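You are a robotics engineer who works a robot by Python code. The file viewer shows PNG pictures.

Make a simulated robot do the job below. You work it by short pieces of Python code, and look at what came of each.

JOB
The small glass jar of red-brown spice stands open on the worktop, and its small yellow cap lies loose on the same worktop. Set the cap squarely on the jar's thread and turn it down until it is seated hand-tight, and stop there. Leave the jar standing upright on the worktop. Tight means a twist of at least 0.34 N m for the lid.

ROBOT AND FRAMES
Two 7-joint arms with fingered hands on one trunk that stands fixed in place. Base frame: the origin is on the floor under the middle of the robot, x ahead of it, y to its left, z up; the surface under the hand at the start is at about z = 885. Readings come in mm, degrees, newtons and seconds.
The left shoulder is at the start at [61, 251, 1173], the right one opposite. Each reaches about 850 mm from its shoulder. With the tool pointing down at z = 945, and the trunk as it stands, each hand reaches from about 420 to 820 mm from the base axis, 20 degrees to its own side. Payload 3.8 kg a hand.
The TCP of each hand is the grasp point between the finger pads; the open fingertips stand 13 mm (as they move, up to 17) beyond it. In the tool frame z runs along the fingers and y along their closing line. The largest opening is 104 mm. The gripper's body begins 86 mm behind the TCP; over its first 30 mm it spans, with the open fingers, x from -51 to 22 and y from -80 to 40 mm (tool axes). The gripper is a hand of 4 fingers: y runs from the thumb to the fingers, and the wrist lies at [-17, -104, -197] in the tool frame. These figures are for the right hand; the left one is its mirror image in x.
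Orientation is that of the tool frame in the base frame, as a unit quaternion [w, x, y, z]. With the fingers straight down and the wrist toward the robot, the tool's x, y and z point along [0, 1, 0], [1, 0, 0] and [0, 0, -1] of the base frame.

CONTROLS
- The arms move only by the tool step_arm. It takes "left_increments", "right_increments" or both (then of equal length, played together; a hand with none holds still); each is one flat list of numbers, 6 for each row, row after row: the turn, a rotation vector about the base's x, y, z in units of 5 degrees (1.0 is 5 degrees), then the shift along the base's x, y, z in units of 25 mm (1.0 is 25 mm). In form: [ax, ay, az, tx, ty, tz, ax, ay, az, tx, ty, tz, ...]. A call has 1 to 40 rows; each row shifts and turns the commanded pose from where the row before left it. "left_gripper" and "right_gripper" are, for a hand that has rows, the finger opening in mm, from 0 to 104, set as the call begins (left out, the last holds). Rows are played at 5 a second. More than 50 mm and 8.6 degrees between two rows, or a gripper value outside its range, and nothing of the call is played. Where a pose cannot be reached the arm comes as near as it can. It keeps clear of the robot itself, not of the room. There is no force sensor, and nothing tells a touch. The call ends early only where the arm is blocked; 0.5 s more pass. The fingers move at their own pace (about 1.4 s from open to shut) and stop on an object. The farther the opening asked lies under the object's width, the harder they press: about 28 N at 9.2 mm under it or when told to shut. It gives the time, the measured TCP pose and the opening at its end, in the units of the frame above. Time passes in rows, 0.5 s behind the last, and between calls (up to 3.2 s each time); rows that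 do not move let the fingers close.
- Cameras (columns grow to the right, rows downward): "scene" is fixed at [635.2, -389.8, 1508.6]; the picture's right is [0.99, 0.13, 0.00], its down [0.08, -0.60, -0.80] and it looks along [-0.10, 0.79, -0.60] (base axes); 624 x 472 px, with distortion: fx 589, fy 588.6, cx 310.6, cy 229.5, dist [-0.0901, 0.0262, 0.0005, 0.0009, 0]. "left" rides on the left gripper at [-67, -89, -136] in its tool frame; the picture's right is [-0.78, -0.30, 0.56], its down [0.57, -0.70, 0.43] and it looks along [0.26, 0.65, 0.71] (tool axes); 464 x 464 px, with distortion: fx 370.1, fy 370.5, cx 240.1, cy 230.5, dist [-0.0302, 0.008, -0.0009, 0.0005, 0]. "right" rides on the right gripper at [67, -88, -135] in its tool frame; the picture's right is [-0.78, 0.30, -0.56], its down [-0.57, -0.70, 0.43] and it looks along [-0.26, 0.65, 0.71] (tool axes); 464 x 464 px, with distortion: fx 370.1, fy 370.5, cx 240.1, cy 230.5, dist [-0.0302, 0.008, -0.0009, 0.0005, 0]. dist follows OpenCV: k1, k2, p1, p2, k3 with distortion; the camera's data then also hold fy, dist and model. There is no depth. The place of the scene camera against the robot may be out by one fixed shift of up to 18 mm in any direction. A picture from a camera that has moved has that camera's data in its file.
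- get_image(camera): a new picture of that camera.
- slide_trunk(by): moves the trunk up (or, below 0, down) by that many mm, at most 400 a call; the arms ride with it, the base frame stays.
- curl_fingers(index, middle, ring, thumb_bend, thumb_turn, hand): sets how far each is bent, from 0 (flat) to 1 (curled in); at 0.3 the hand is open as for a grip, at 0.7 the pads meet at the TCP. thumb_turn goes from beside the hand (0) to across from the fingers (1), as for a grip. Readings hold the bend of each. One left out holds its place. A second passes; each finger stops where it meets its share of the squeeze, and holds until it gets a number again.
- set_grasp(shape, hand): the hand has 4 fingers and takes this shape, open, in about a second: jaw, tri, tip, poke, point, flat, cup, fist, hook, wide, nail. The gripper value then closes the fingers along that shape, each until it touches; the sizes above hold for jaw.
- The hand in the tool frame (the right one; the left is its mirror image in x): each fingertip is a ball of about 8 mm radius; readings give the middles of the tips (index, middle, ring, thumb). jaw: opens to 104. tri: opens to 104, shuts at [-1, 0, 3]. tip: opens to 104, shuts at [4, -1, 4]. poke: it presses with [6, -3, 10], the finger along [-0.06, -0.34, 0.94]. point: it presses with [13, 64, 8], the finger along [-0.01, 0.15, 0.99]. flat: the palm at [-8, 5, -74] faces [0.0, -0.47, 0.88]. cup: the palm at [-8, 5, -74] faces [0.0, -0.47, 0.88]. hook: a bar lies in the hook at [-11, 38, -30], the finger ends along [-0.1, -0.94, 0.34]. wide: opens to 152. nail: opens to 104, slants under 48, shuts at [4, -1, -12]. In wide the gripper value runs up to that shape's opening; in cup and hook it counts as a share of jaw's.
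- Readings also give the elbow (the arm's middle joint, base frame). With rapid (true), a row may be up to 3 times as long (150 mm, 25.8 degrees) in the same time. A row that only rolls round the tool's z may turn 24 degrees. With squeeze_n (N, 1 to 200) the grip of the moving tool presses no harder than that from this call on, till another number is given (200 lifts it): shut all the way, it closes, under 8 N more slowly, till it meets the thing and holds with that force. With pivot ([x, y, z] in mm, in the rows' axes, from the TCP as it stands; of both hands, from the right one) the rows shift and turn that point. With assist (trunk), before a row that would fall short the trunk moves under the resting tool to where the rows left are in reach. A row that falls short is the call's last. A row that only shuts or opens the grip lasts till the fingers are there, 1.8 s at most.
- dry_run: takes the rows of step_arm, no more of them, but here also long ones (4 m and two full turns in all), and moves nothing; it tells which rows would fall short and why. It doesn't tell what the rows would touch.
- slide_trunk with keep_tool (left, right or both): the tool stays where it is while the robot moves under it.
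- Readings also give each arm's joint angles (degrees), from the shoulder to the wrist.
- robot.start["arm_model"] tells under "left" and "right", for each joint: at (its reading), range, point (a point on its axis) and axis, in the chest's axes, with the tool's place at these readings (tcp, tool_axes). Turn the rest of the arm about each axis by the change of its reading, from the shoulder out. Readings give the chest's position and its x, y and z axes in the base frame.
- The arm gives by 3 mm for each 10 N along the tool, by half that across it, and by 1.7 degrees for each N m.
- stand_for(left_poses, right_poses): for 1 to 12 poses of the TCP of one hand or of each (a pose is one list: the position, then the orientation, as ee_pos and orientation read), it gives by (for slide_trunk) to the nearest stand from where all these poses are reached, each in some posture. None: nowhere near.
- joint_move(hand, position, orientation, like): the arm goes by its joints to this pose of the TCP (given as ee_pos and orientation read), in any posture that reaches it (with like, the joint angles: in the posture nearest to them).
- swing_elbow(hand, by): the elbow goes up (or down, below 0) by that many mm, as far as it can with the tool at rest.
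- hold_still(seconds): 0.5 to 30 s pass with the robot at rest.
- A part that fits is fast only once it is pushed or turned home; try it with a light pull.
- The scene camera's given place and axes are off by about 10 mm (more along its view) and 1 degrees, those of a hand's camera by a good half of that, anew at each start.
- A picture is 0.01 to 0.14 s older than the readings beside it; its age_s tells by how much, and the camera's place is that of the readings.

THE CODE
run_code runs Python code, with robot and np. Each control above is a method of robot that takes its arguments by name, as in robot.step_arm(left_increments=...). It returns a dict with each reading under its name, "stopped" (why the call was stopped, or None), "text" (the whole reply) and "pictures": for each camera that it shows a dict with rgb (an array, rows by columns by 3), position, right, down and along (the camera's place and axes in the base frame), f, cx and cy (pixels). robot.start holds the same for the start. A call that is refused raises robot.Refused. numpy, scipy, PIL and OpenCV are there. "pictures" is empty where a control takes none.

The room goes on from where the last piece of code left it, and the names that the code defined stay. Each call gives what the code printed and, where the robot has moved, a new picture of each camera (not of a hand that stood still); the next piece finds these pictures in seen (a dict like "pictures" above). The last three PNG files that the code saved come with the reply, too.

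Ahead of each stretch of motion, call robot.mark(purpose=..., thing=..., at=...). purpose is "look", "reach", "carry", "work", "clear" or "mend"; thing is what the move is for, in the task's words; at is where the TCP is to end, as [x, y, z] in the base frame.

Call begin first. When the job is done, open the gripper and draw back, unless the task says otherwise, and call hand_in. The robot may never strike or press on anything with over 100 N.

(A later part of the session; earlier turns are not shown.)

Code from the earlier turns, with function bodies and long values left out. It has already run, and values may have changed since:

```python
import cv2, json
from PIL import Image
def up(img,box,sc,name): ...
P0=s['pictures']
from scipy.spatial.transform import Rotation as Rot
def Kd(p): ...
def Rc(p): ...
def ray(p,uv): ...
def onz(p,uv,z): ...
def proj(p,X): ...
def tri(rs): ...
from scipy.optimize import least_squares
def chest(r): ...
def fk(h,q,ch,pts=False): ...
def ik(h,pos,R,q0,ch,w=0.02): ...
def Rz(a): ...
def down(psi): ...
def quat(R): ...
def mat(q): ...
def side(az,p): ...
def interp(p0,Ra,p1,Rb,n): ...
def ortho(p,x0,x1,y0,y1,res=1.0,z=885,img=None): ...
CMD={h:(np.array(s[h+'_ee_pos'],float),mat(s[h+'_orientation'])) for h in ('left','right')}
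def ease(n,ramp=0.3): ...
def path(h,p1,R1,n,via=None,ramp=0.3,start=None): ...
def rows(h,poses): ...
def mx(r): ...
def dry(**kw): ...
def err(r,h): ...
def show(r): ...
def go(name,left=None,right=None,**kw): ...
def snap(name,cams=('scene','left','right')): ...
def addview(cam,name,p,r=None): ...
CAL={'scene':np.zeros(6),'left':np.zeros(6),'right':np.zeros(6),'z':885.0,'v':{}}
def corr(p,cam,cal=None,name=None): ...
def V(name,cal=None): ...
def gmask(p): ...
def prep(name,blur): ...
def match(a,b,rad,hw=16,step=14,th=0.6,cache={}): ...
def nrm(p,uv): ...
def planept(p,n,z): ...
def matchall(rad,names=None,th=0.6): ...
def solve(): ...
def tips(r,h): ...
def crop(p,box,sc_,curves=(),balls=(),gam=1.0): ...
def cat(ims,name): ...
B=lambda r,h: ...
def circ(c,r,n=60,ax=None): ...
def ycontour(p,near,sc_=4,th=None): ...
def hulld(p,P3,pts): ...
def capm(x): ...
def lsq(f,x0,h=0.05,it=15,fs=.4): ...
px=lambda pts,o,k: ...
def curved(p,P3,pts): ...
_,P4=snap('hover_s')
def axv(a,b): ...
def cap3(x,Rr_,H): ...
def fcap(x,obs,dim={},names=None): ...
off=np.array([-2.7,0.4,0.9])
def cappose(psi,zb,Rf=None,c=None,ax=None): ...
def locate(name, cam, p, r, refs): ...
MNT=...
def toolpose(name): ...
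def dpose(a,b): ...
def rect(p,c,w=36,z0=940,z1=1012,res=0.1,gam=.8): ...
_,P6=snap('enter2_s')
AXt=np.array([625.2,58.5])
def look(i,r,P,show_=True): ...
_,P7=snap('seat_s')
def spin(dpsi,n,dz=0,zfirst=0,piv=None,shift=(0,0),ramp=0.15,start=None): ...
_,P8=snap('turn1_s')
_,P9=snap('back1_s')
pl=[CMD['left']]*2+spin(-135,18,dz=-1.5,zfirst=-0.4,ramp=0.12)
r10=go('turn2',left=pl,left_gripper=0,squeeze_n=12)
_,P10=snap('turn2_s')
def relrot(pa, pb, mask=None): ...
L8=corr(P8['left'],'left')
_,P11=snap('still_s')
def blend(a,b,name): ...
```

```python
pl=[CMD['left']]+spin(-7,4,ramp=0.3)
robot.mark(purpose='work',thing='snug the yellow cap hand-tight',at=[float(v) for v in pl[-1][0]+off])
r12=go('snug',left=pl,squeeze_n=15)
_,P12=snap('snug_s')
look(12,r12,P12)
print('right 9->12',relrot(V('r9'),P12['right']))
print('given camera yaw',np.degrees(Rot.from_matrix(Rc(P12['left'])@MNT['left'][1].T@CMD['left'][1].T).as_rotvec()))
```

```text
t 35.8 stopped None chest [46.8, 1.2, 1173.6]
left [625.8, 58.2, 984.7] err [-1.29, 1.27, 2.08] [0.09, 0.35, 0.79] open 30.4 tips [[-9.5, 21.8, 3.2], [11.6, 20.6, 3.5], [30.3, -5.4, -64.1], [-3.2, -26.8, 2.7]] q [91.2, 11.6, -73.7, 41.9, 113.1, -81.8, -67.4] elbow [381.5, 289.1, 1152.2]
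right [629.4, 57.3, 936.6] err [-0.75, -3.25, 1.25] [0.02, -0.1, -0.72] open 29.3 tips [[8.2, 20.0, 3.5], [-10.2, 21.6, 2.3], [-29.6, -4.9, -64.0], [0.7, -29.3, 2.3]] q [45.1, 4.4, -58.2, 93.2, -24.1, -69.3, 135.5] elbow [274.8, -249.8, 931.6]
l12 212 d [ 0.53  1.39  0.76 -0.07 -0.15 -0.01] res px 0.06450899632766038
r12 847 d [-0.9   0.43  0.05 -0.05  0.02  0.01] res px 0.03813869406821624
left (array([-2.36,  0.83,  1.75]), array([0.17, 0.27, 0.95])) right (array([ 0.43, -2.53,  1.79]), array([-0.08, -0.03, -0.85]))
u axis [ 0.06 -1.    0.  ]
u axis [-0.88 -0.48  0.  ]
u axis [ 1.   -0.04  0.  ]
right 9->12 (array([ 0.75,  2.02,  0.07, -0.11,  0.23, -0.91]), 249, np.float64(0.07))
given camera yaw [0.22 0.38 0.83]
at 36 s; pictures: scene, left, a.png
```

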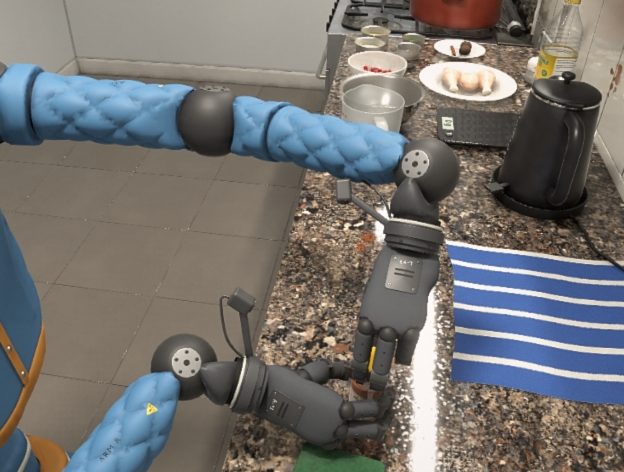

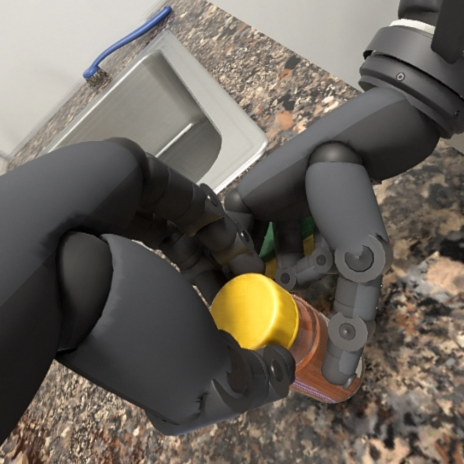

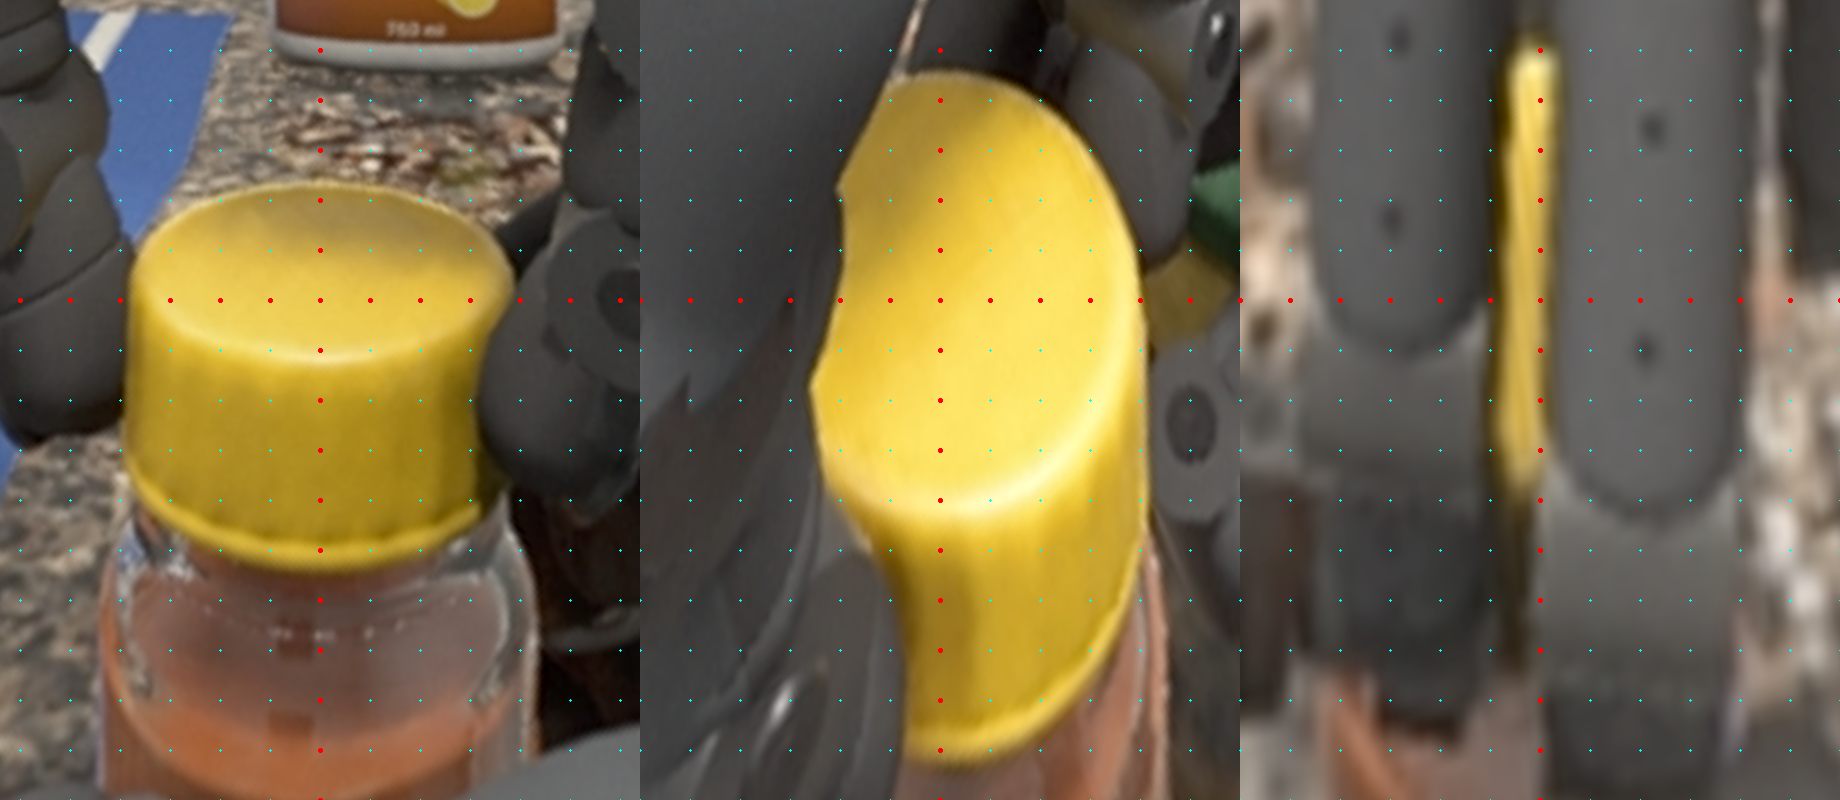

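```python
p0,Ra=CMD['left']
pl=[CMD['left']]+path('left',[585,175,1090],Ra,9,via=[p0+[0,0,70],p0+[-5,15,100]])
dry(left=pl)
robot.mark(purpose='clear',thing='let go of the yellow cap',at=[585,175,1090])
r13=go('clearL',left=pl,left_gripper=64)
_,P13=snap('clearL_s')
locate('r13','right',P13['right'],r13,['s0','r0','r1','r3']);addview('scene','s13',P13['scene'])
print('right',dpose(toolpose('r13'),CMD['right']),'12->13',relrot(V('r12'),P13['right']))
cat([rect(V('r13'),AXt,w=32,z0=925,z1=1010),rect(V('s13'),AXt,w=32,z0=925,z1=1010)],'a.png')
```

```text
{'left_increments': (np.float64(0.0), np.float64(31.4))}
every row is in reach
left fingertips at the last pose, as now bent (base frame): [[571.0, 154.0, 1089.0], [591.0, 152.0, 1089.0], [615.0, 180.0, 1154.0], [582.0, 201.0, 1086.0]]
t 40.1 stopped None chest [45.3, 0.6, 1172.6]
left [583.4, 176.2, 1090.8] err [-1.6, 1.2, 0.8] [0.07, 0.1, 0.11] open 65.4 tips [[-10.3, 40.5, 5.0], [11.0, 40.3, 4.0], [30.4, -7.0, -54.4], [-0.7, -41.7, 3.3]] q [98.8, 31.4, -71.2, 60.4, 119.6, -92.1, -61.3] elbow [351.2, 396.1, 1190.4]
right [628.9, 58.7, 937.4] err [-1.25, -1.85, 2.05] [0.1, -0.1, 0.05] open 28.8 tips [[8.2, 20.0, 3.5], [-10.2, 21.6, 2.3], [-29.6, -4.9, -64.0], [-1.0, -29.0, 2.5]] q [45.3, 4.7, -58.2, 93.6, -23.3, -68.7, 135.0] elbow [278.1, -251.9, 929.6]
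r13 1269 d [-0.77 -0.37 -0.88 -0.01 -0.01  0.09] res px 0.028568352126086438
right (array([-0.05, -0.83,  2.64]), array([-0.03, -0.05, -0.01])) 12->13 (array([-0.49, -0.47,  0.78,  0.03, -0.04,  0.82]), 196, np.float64(0.114))
u axis [ 0.07 -1.    0.  ]
u axis [ 1.   -0.04  0.  ]
at 40 s; pictures: scene, left, a.png
```

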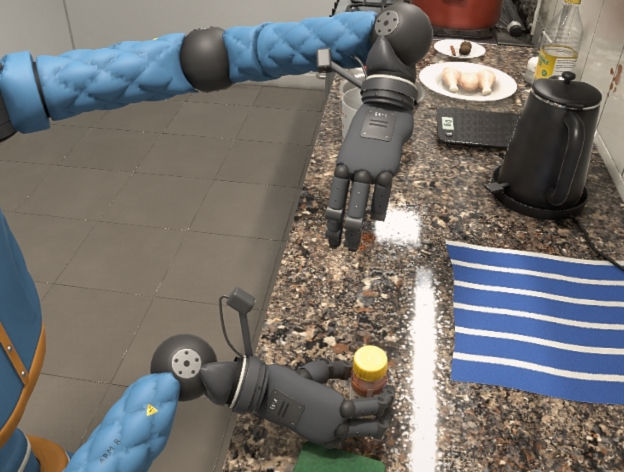

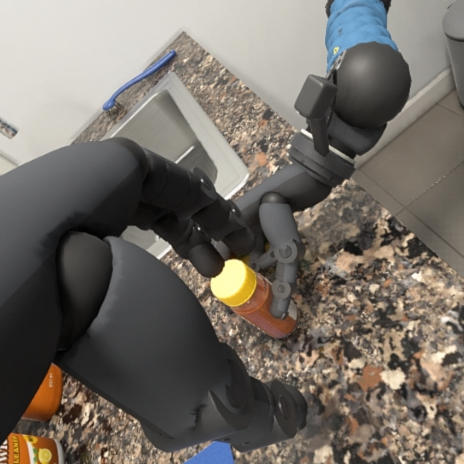

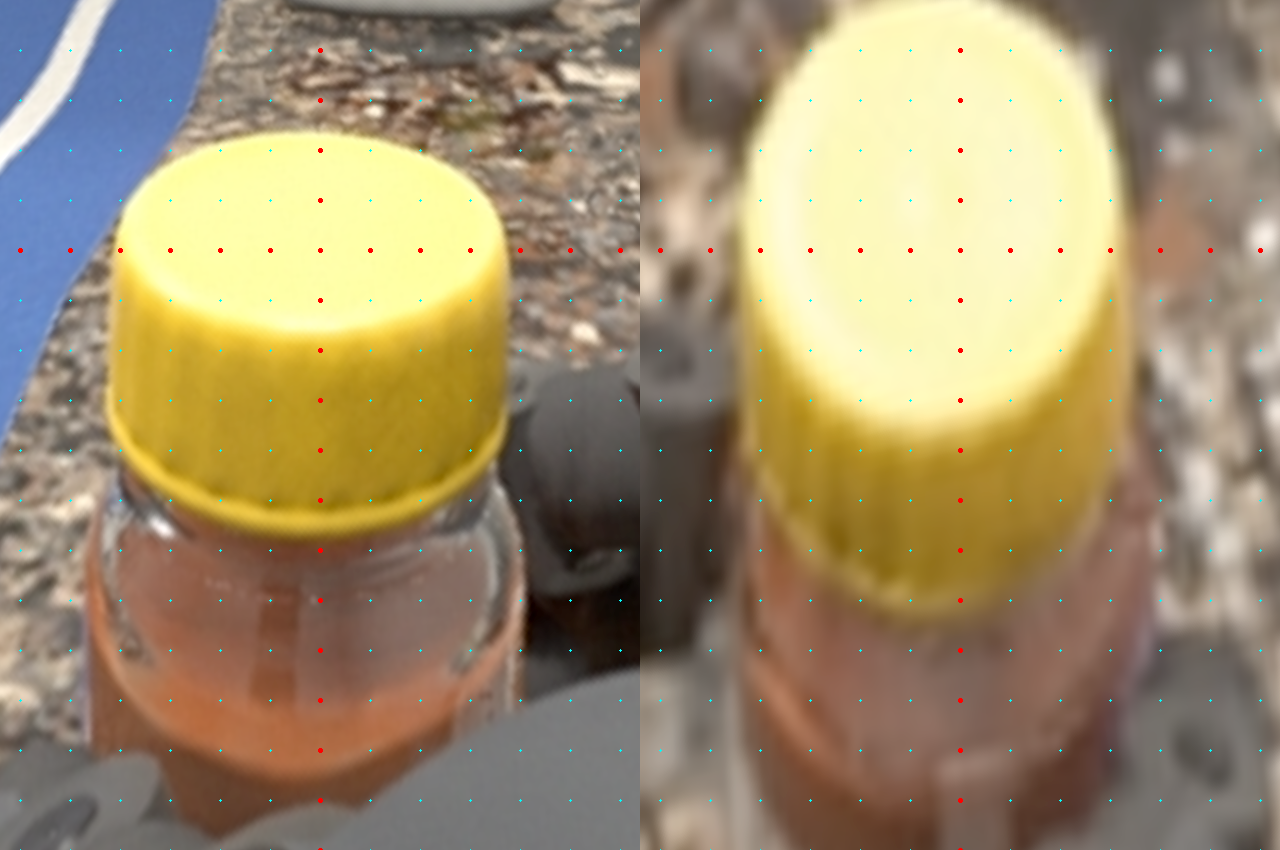

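```python
p0,Ra=CMD['right']
pr=[CMD['right']]+path('right',[540,-30,1030],Ra,9,via=[p0+[-35,-35,42]])
dry(right=pr)
robot.mark(purpose='clear',thing='let go of the spice jar',at=[540,-30,1030])
r14=go('clearR',right=pr,right_gripper=80)
_,P14=snap('end_s')
addview('scene','s14',P14['scene']);addview('right','r14',P14['right'],r14);addview('left','l14',P14['left'],r14)
cat([crop(V('s0'),(335,335,410,435),8),crop(V('s14'),(335,335,410,435),8),rect(V('s14'),AXt,w=32,z0=860,z1=1020,res=.2)],'a.png')
blend(P0['scene']['rgb'],P14['scene']['rgb'],'').save('b.png')
up(P14['left']['rgb'],(180,230,330,360),6,'c.png')
```

```text
{'right_increments': (np.float64(0.0), np.float64(24.6))}
every row is in reach
right fingertips at the last pose, as now bent (base frame): [[558.0, -40.0, 1038.0], [553.0, -48.0, 1021.0], [485.0, -78.0, 1030.0], [520.0, -9.0, 1030.0]]
t 44.3 stopped None chest [45.8, 1.6, 1174.5]
left [583.1, 174.4, 1090.6] err [-1.9, -0.6, 0.6] [0.07, 0.1, 0.11] open 65.4 tips [[-10.3, 40.5, 5.0], [11.0, 40.3, 4.0], [30.4, -7.0, -54.4], [-0.7, -41.7, 3.3]] q [98.5, 31.4, -71.2, 60.5, 119.5, -91.9, -61.5] elbow [347.7, 394.3, 1195.7]
right [538.8, -30.5, 1031.7] err [-1.2, -0.5, 1.7] [0.01, -0.14, -0.01] open 79.2 tips [[11.1, 47.2, 3.5], [-10.9, 47.8, 4.0], [-29.6, -7.0, -54.0], [-0.5, -47.8, 2.5]] q [42.1, 17.8, -51.9, 128.9, -14.4, -89.1, 124.3] elbow [259.8, -327.4, 931.2]
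u axis [ 1.   -0.04  0.  ]
at 44 s; pictures: scene, right, a.png, b.png, c.png
```

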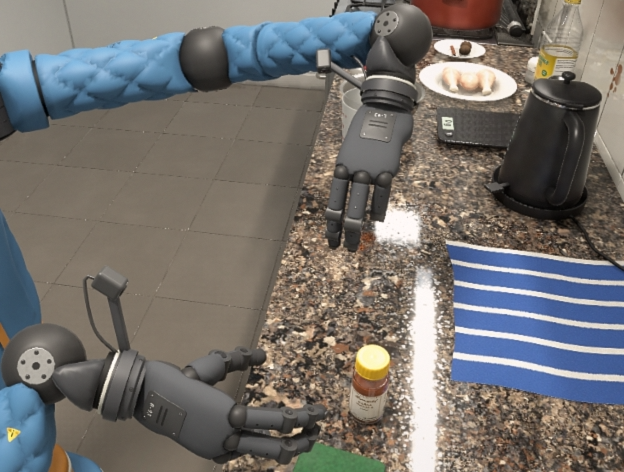

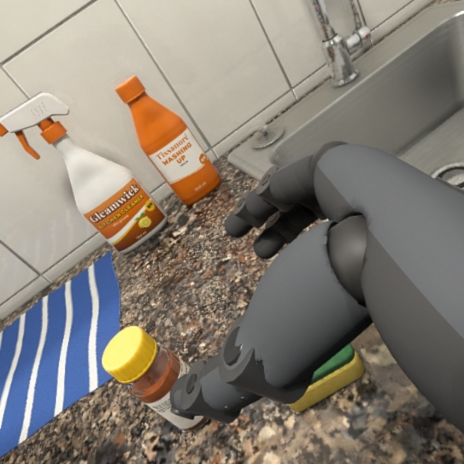

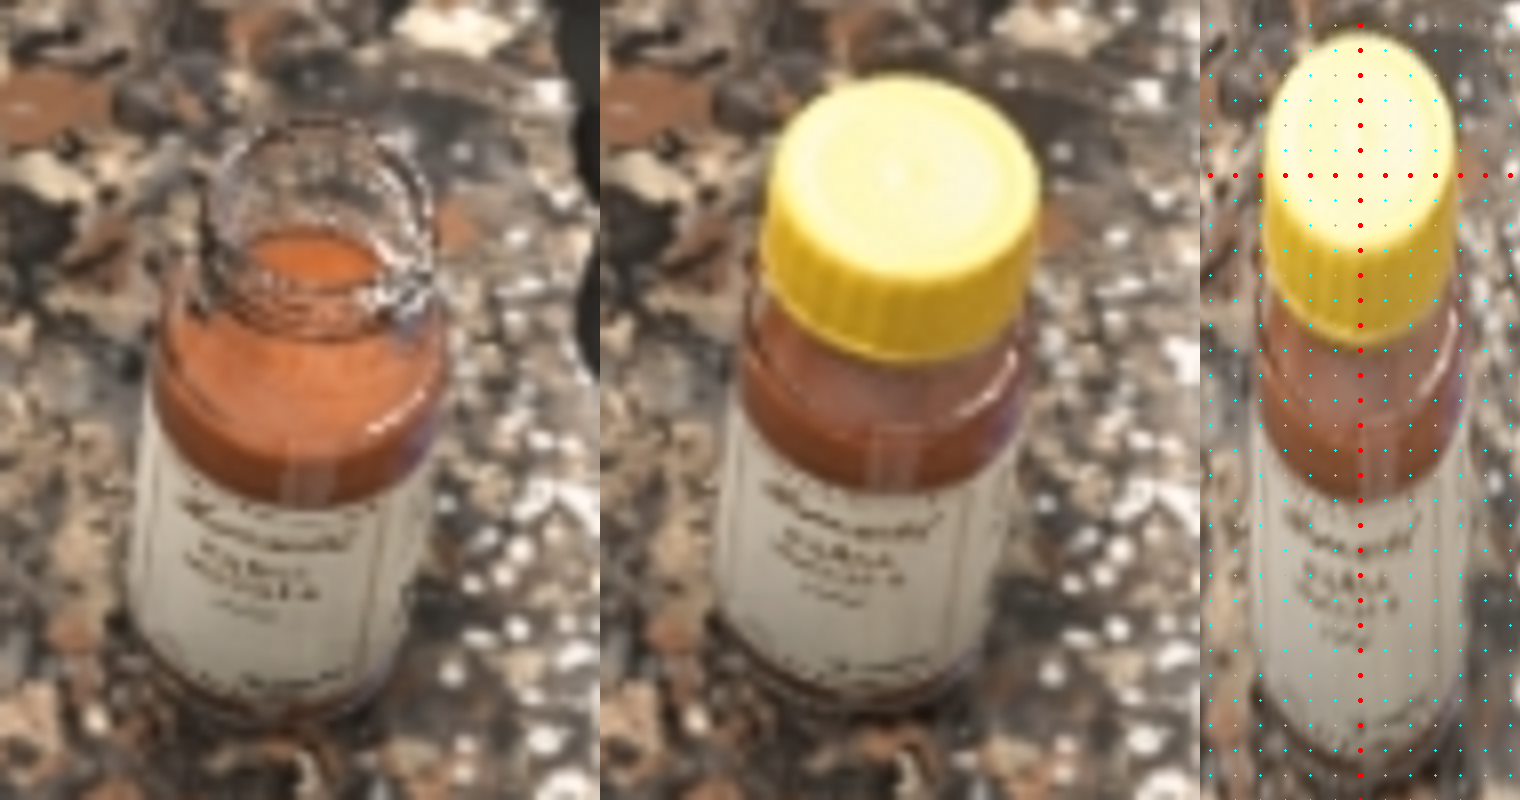

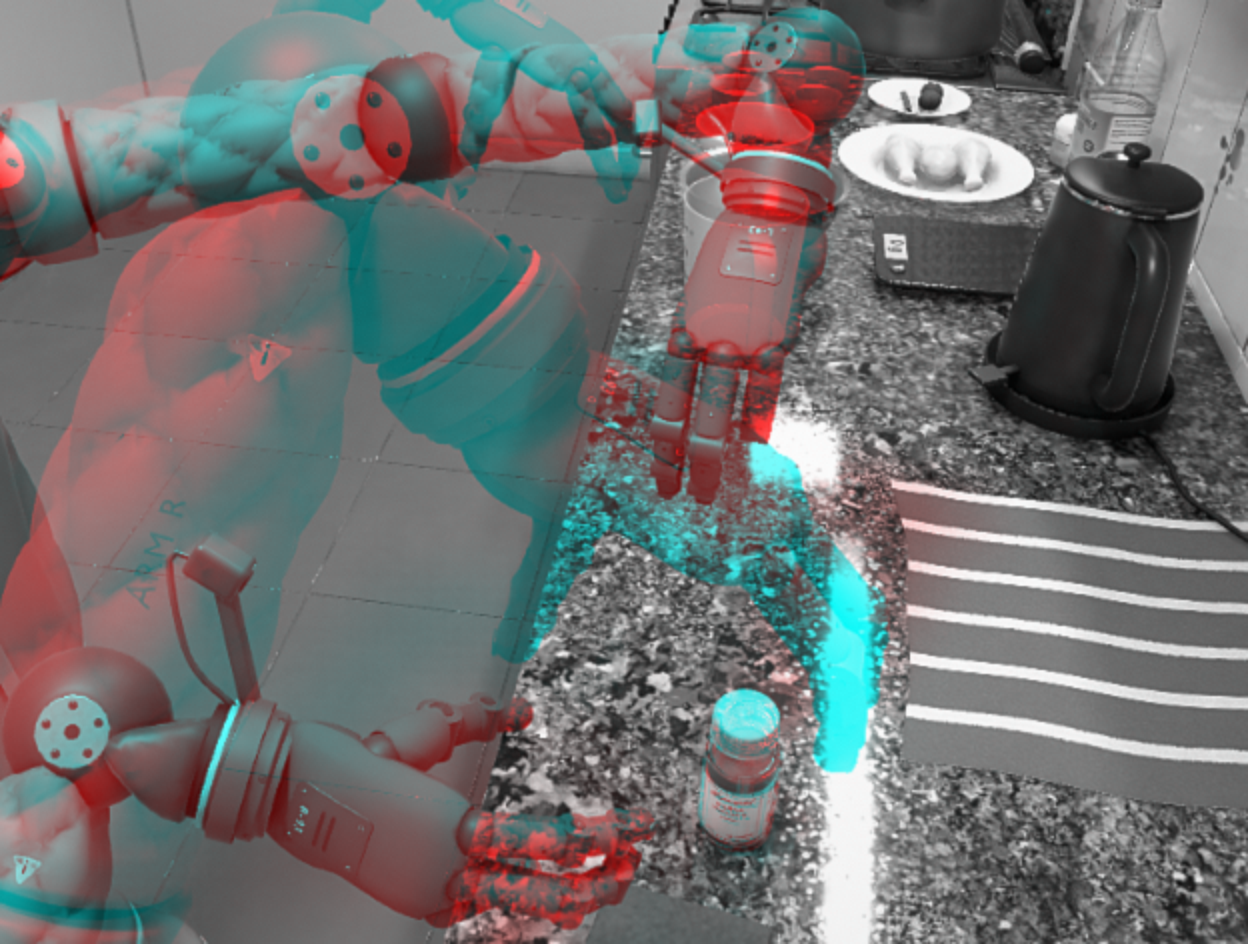

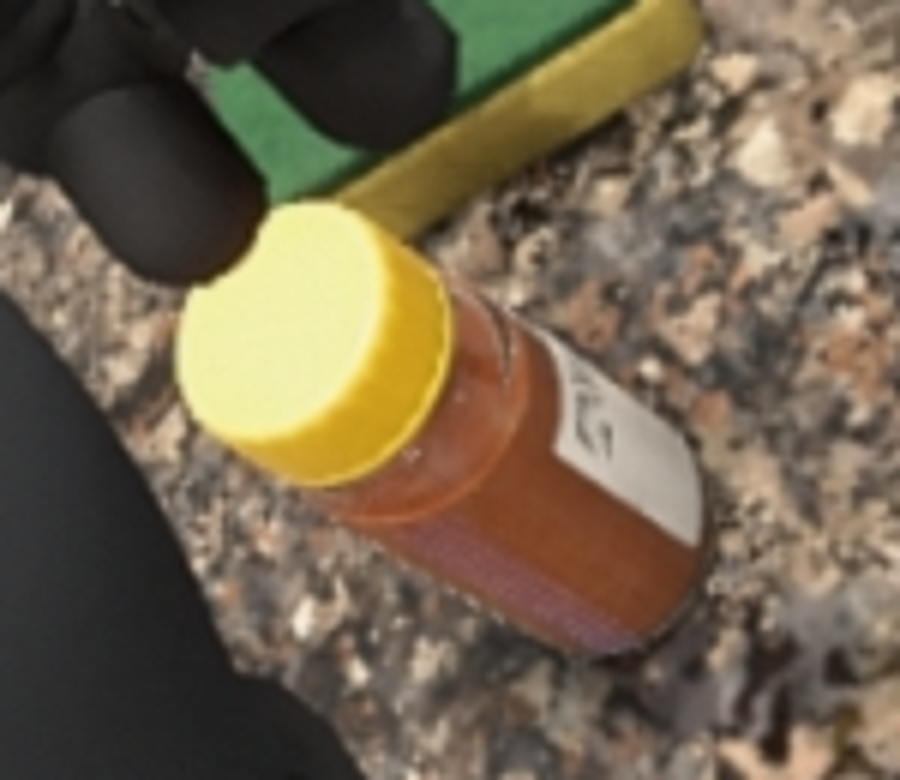

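Request:
hand_in()

```text
Handed in.
```

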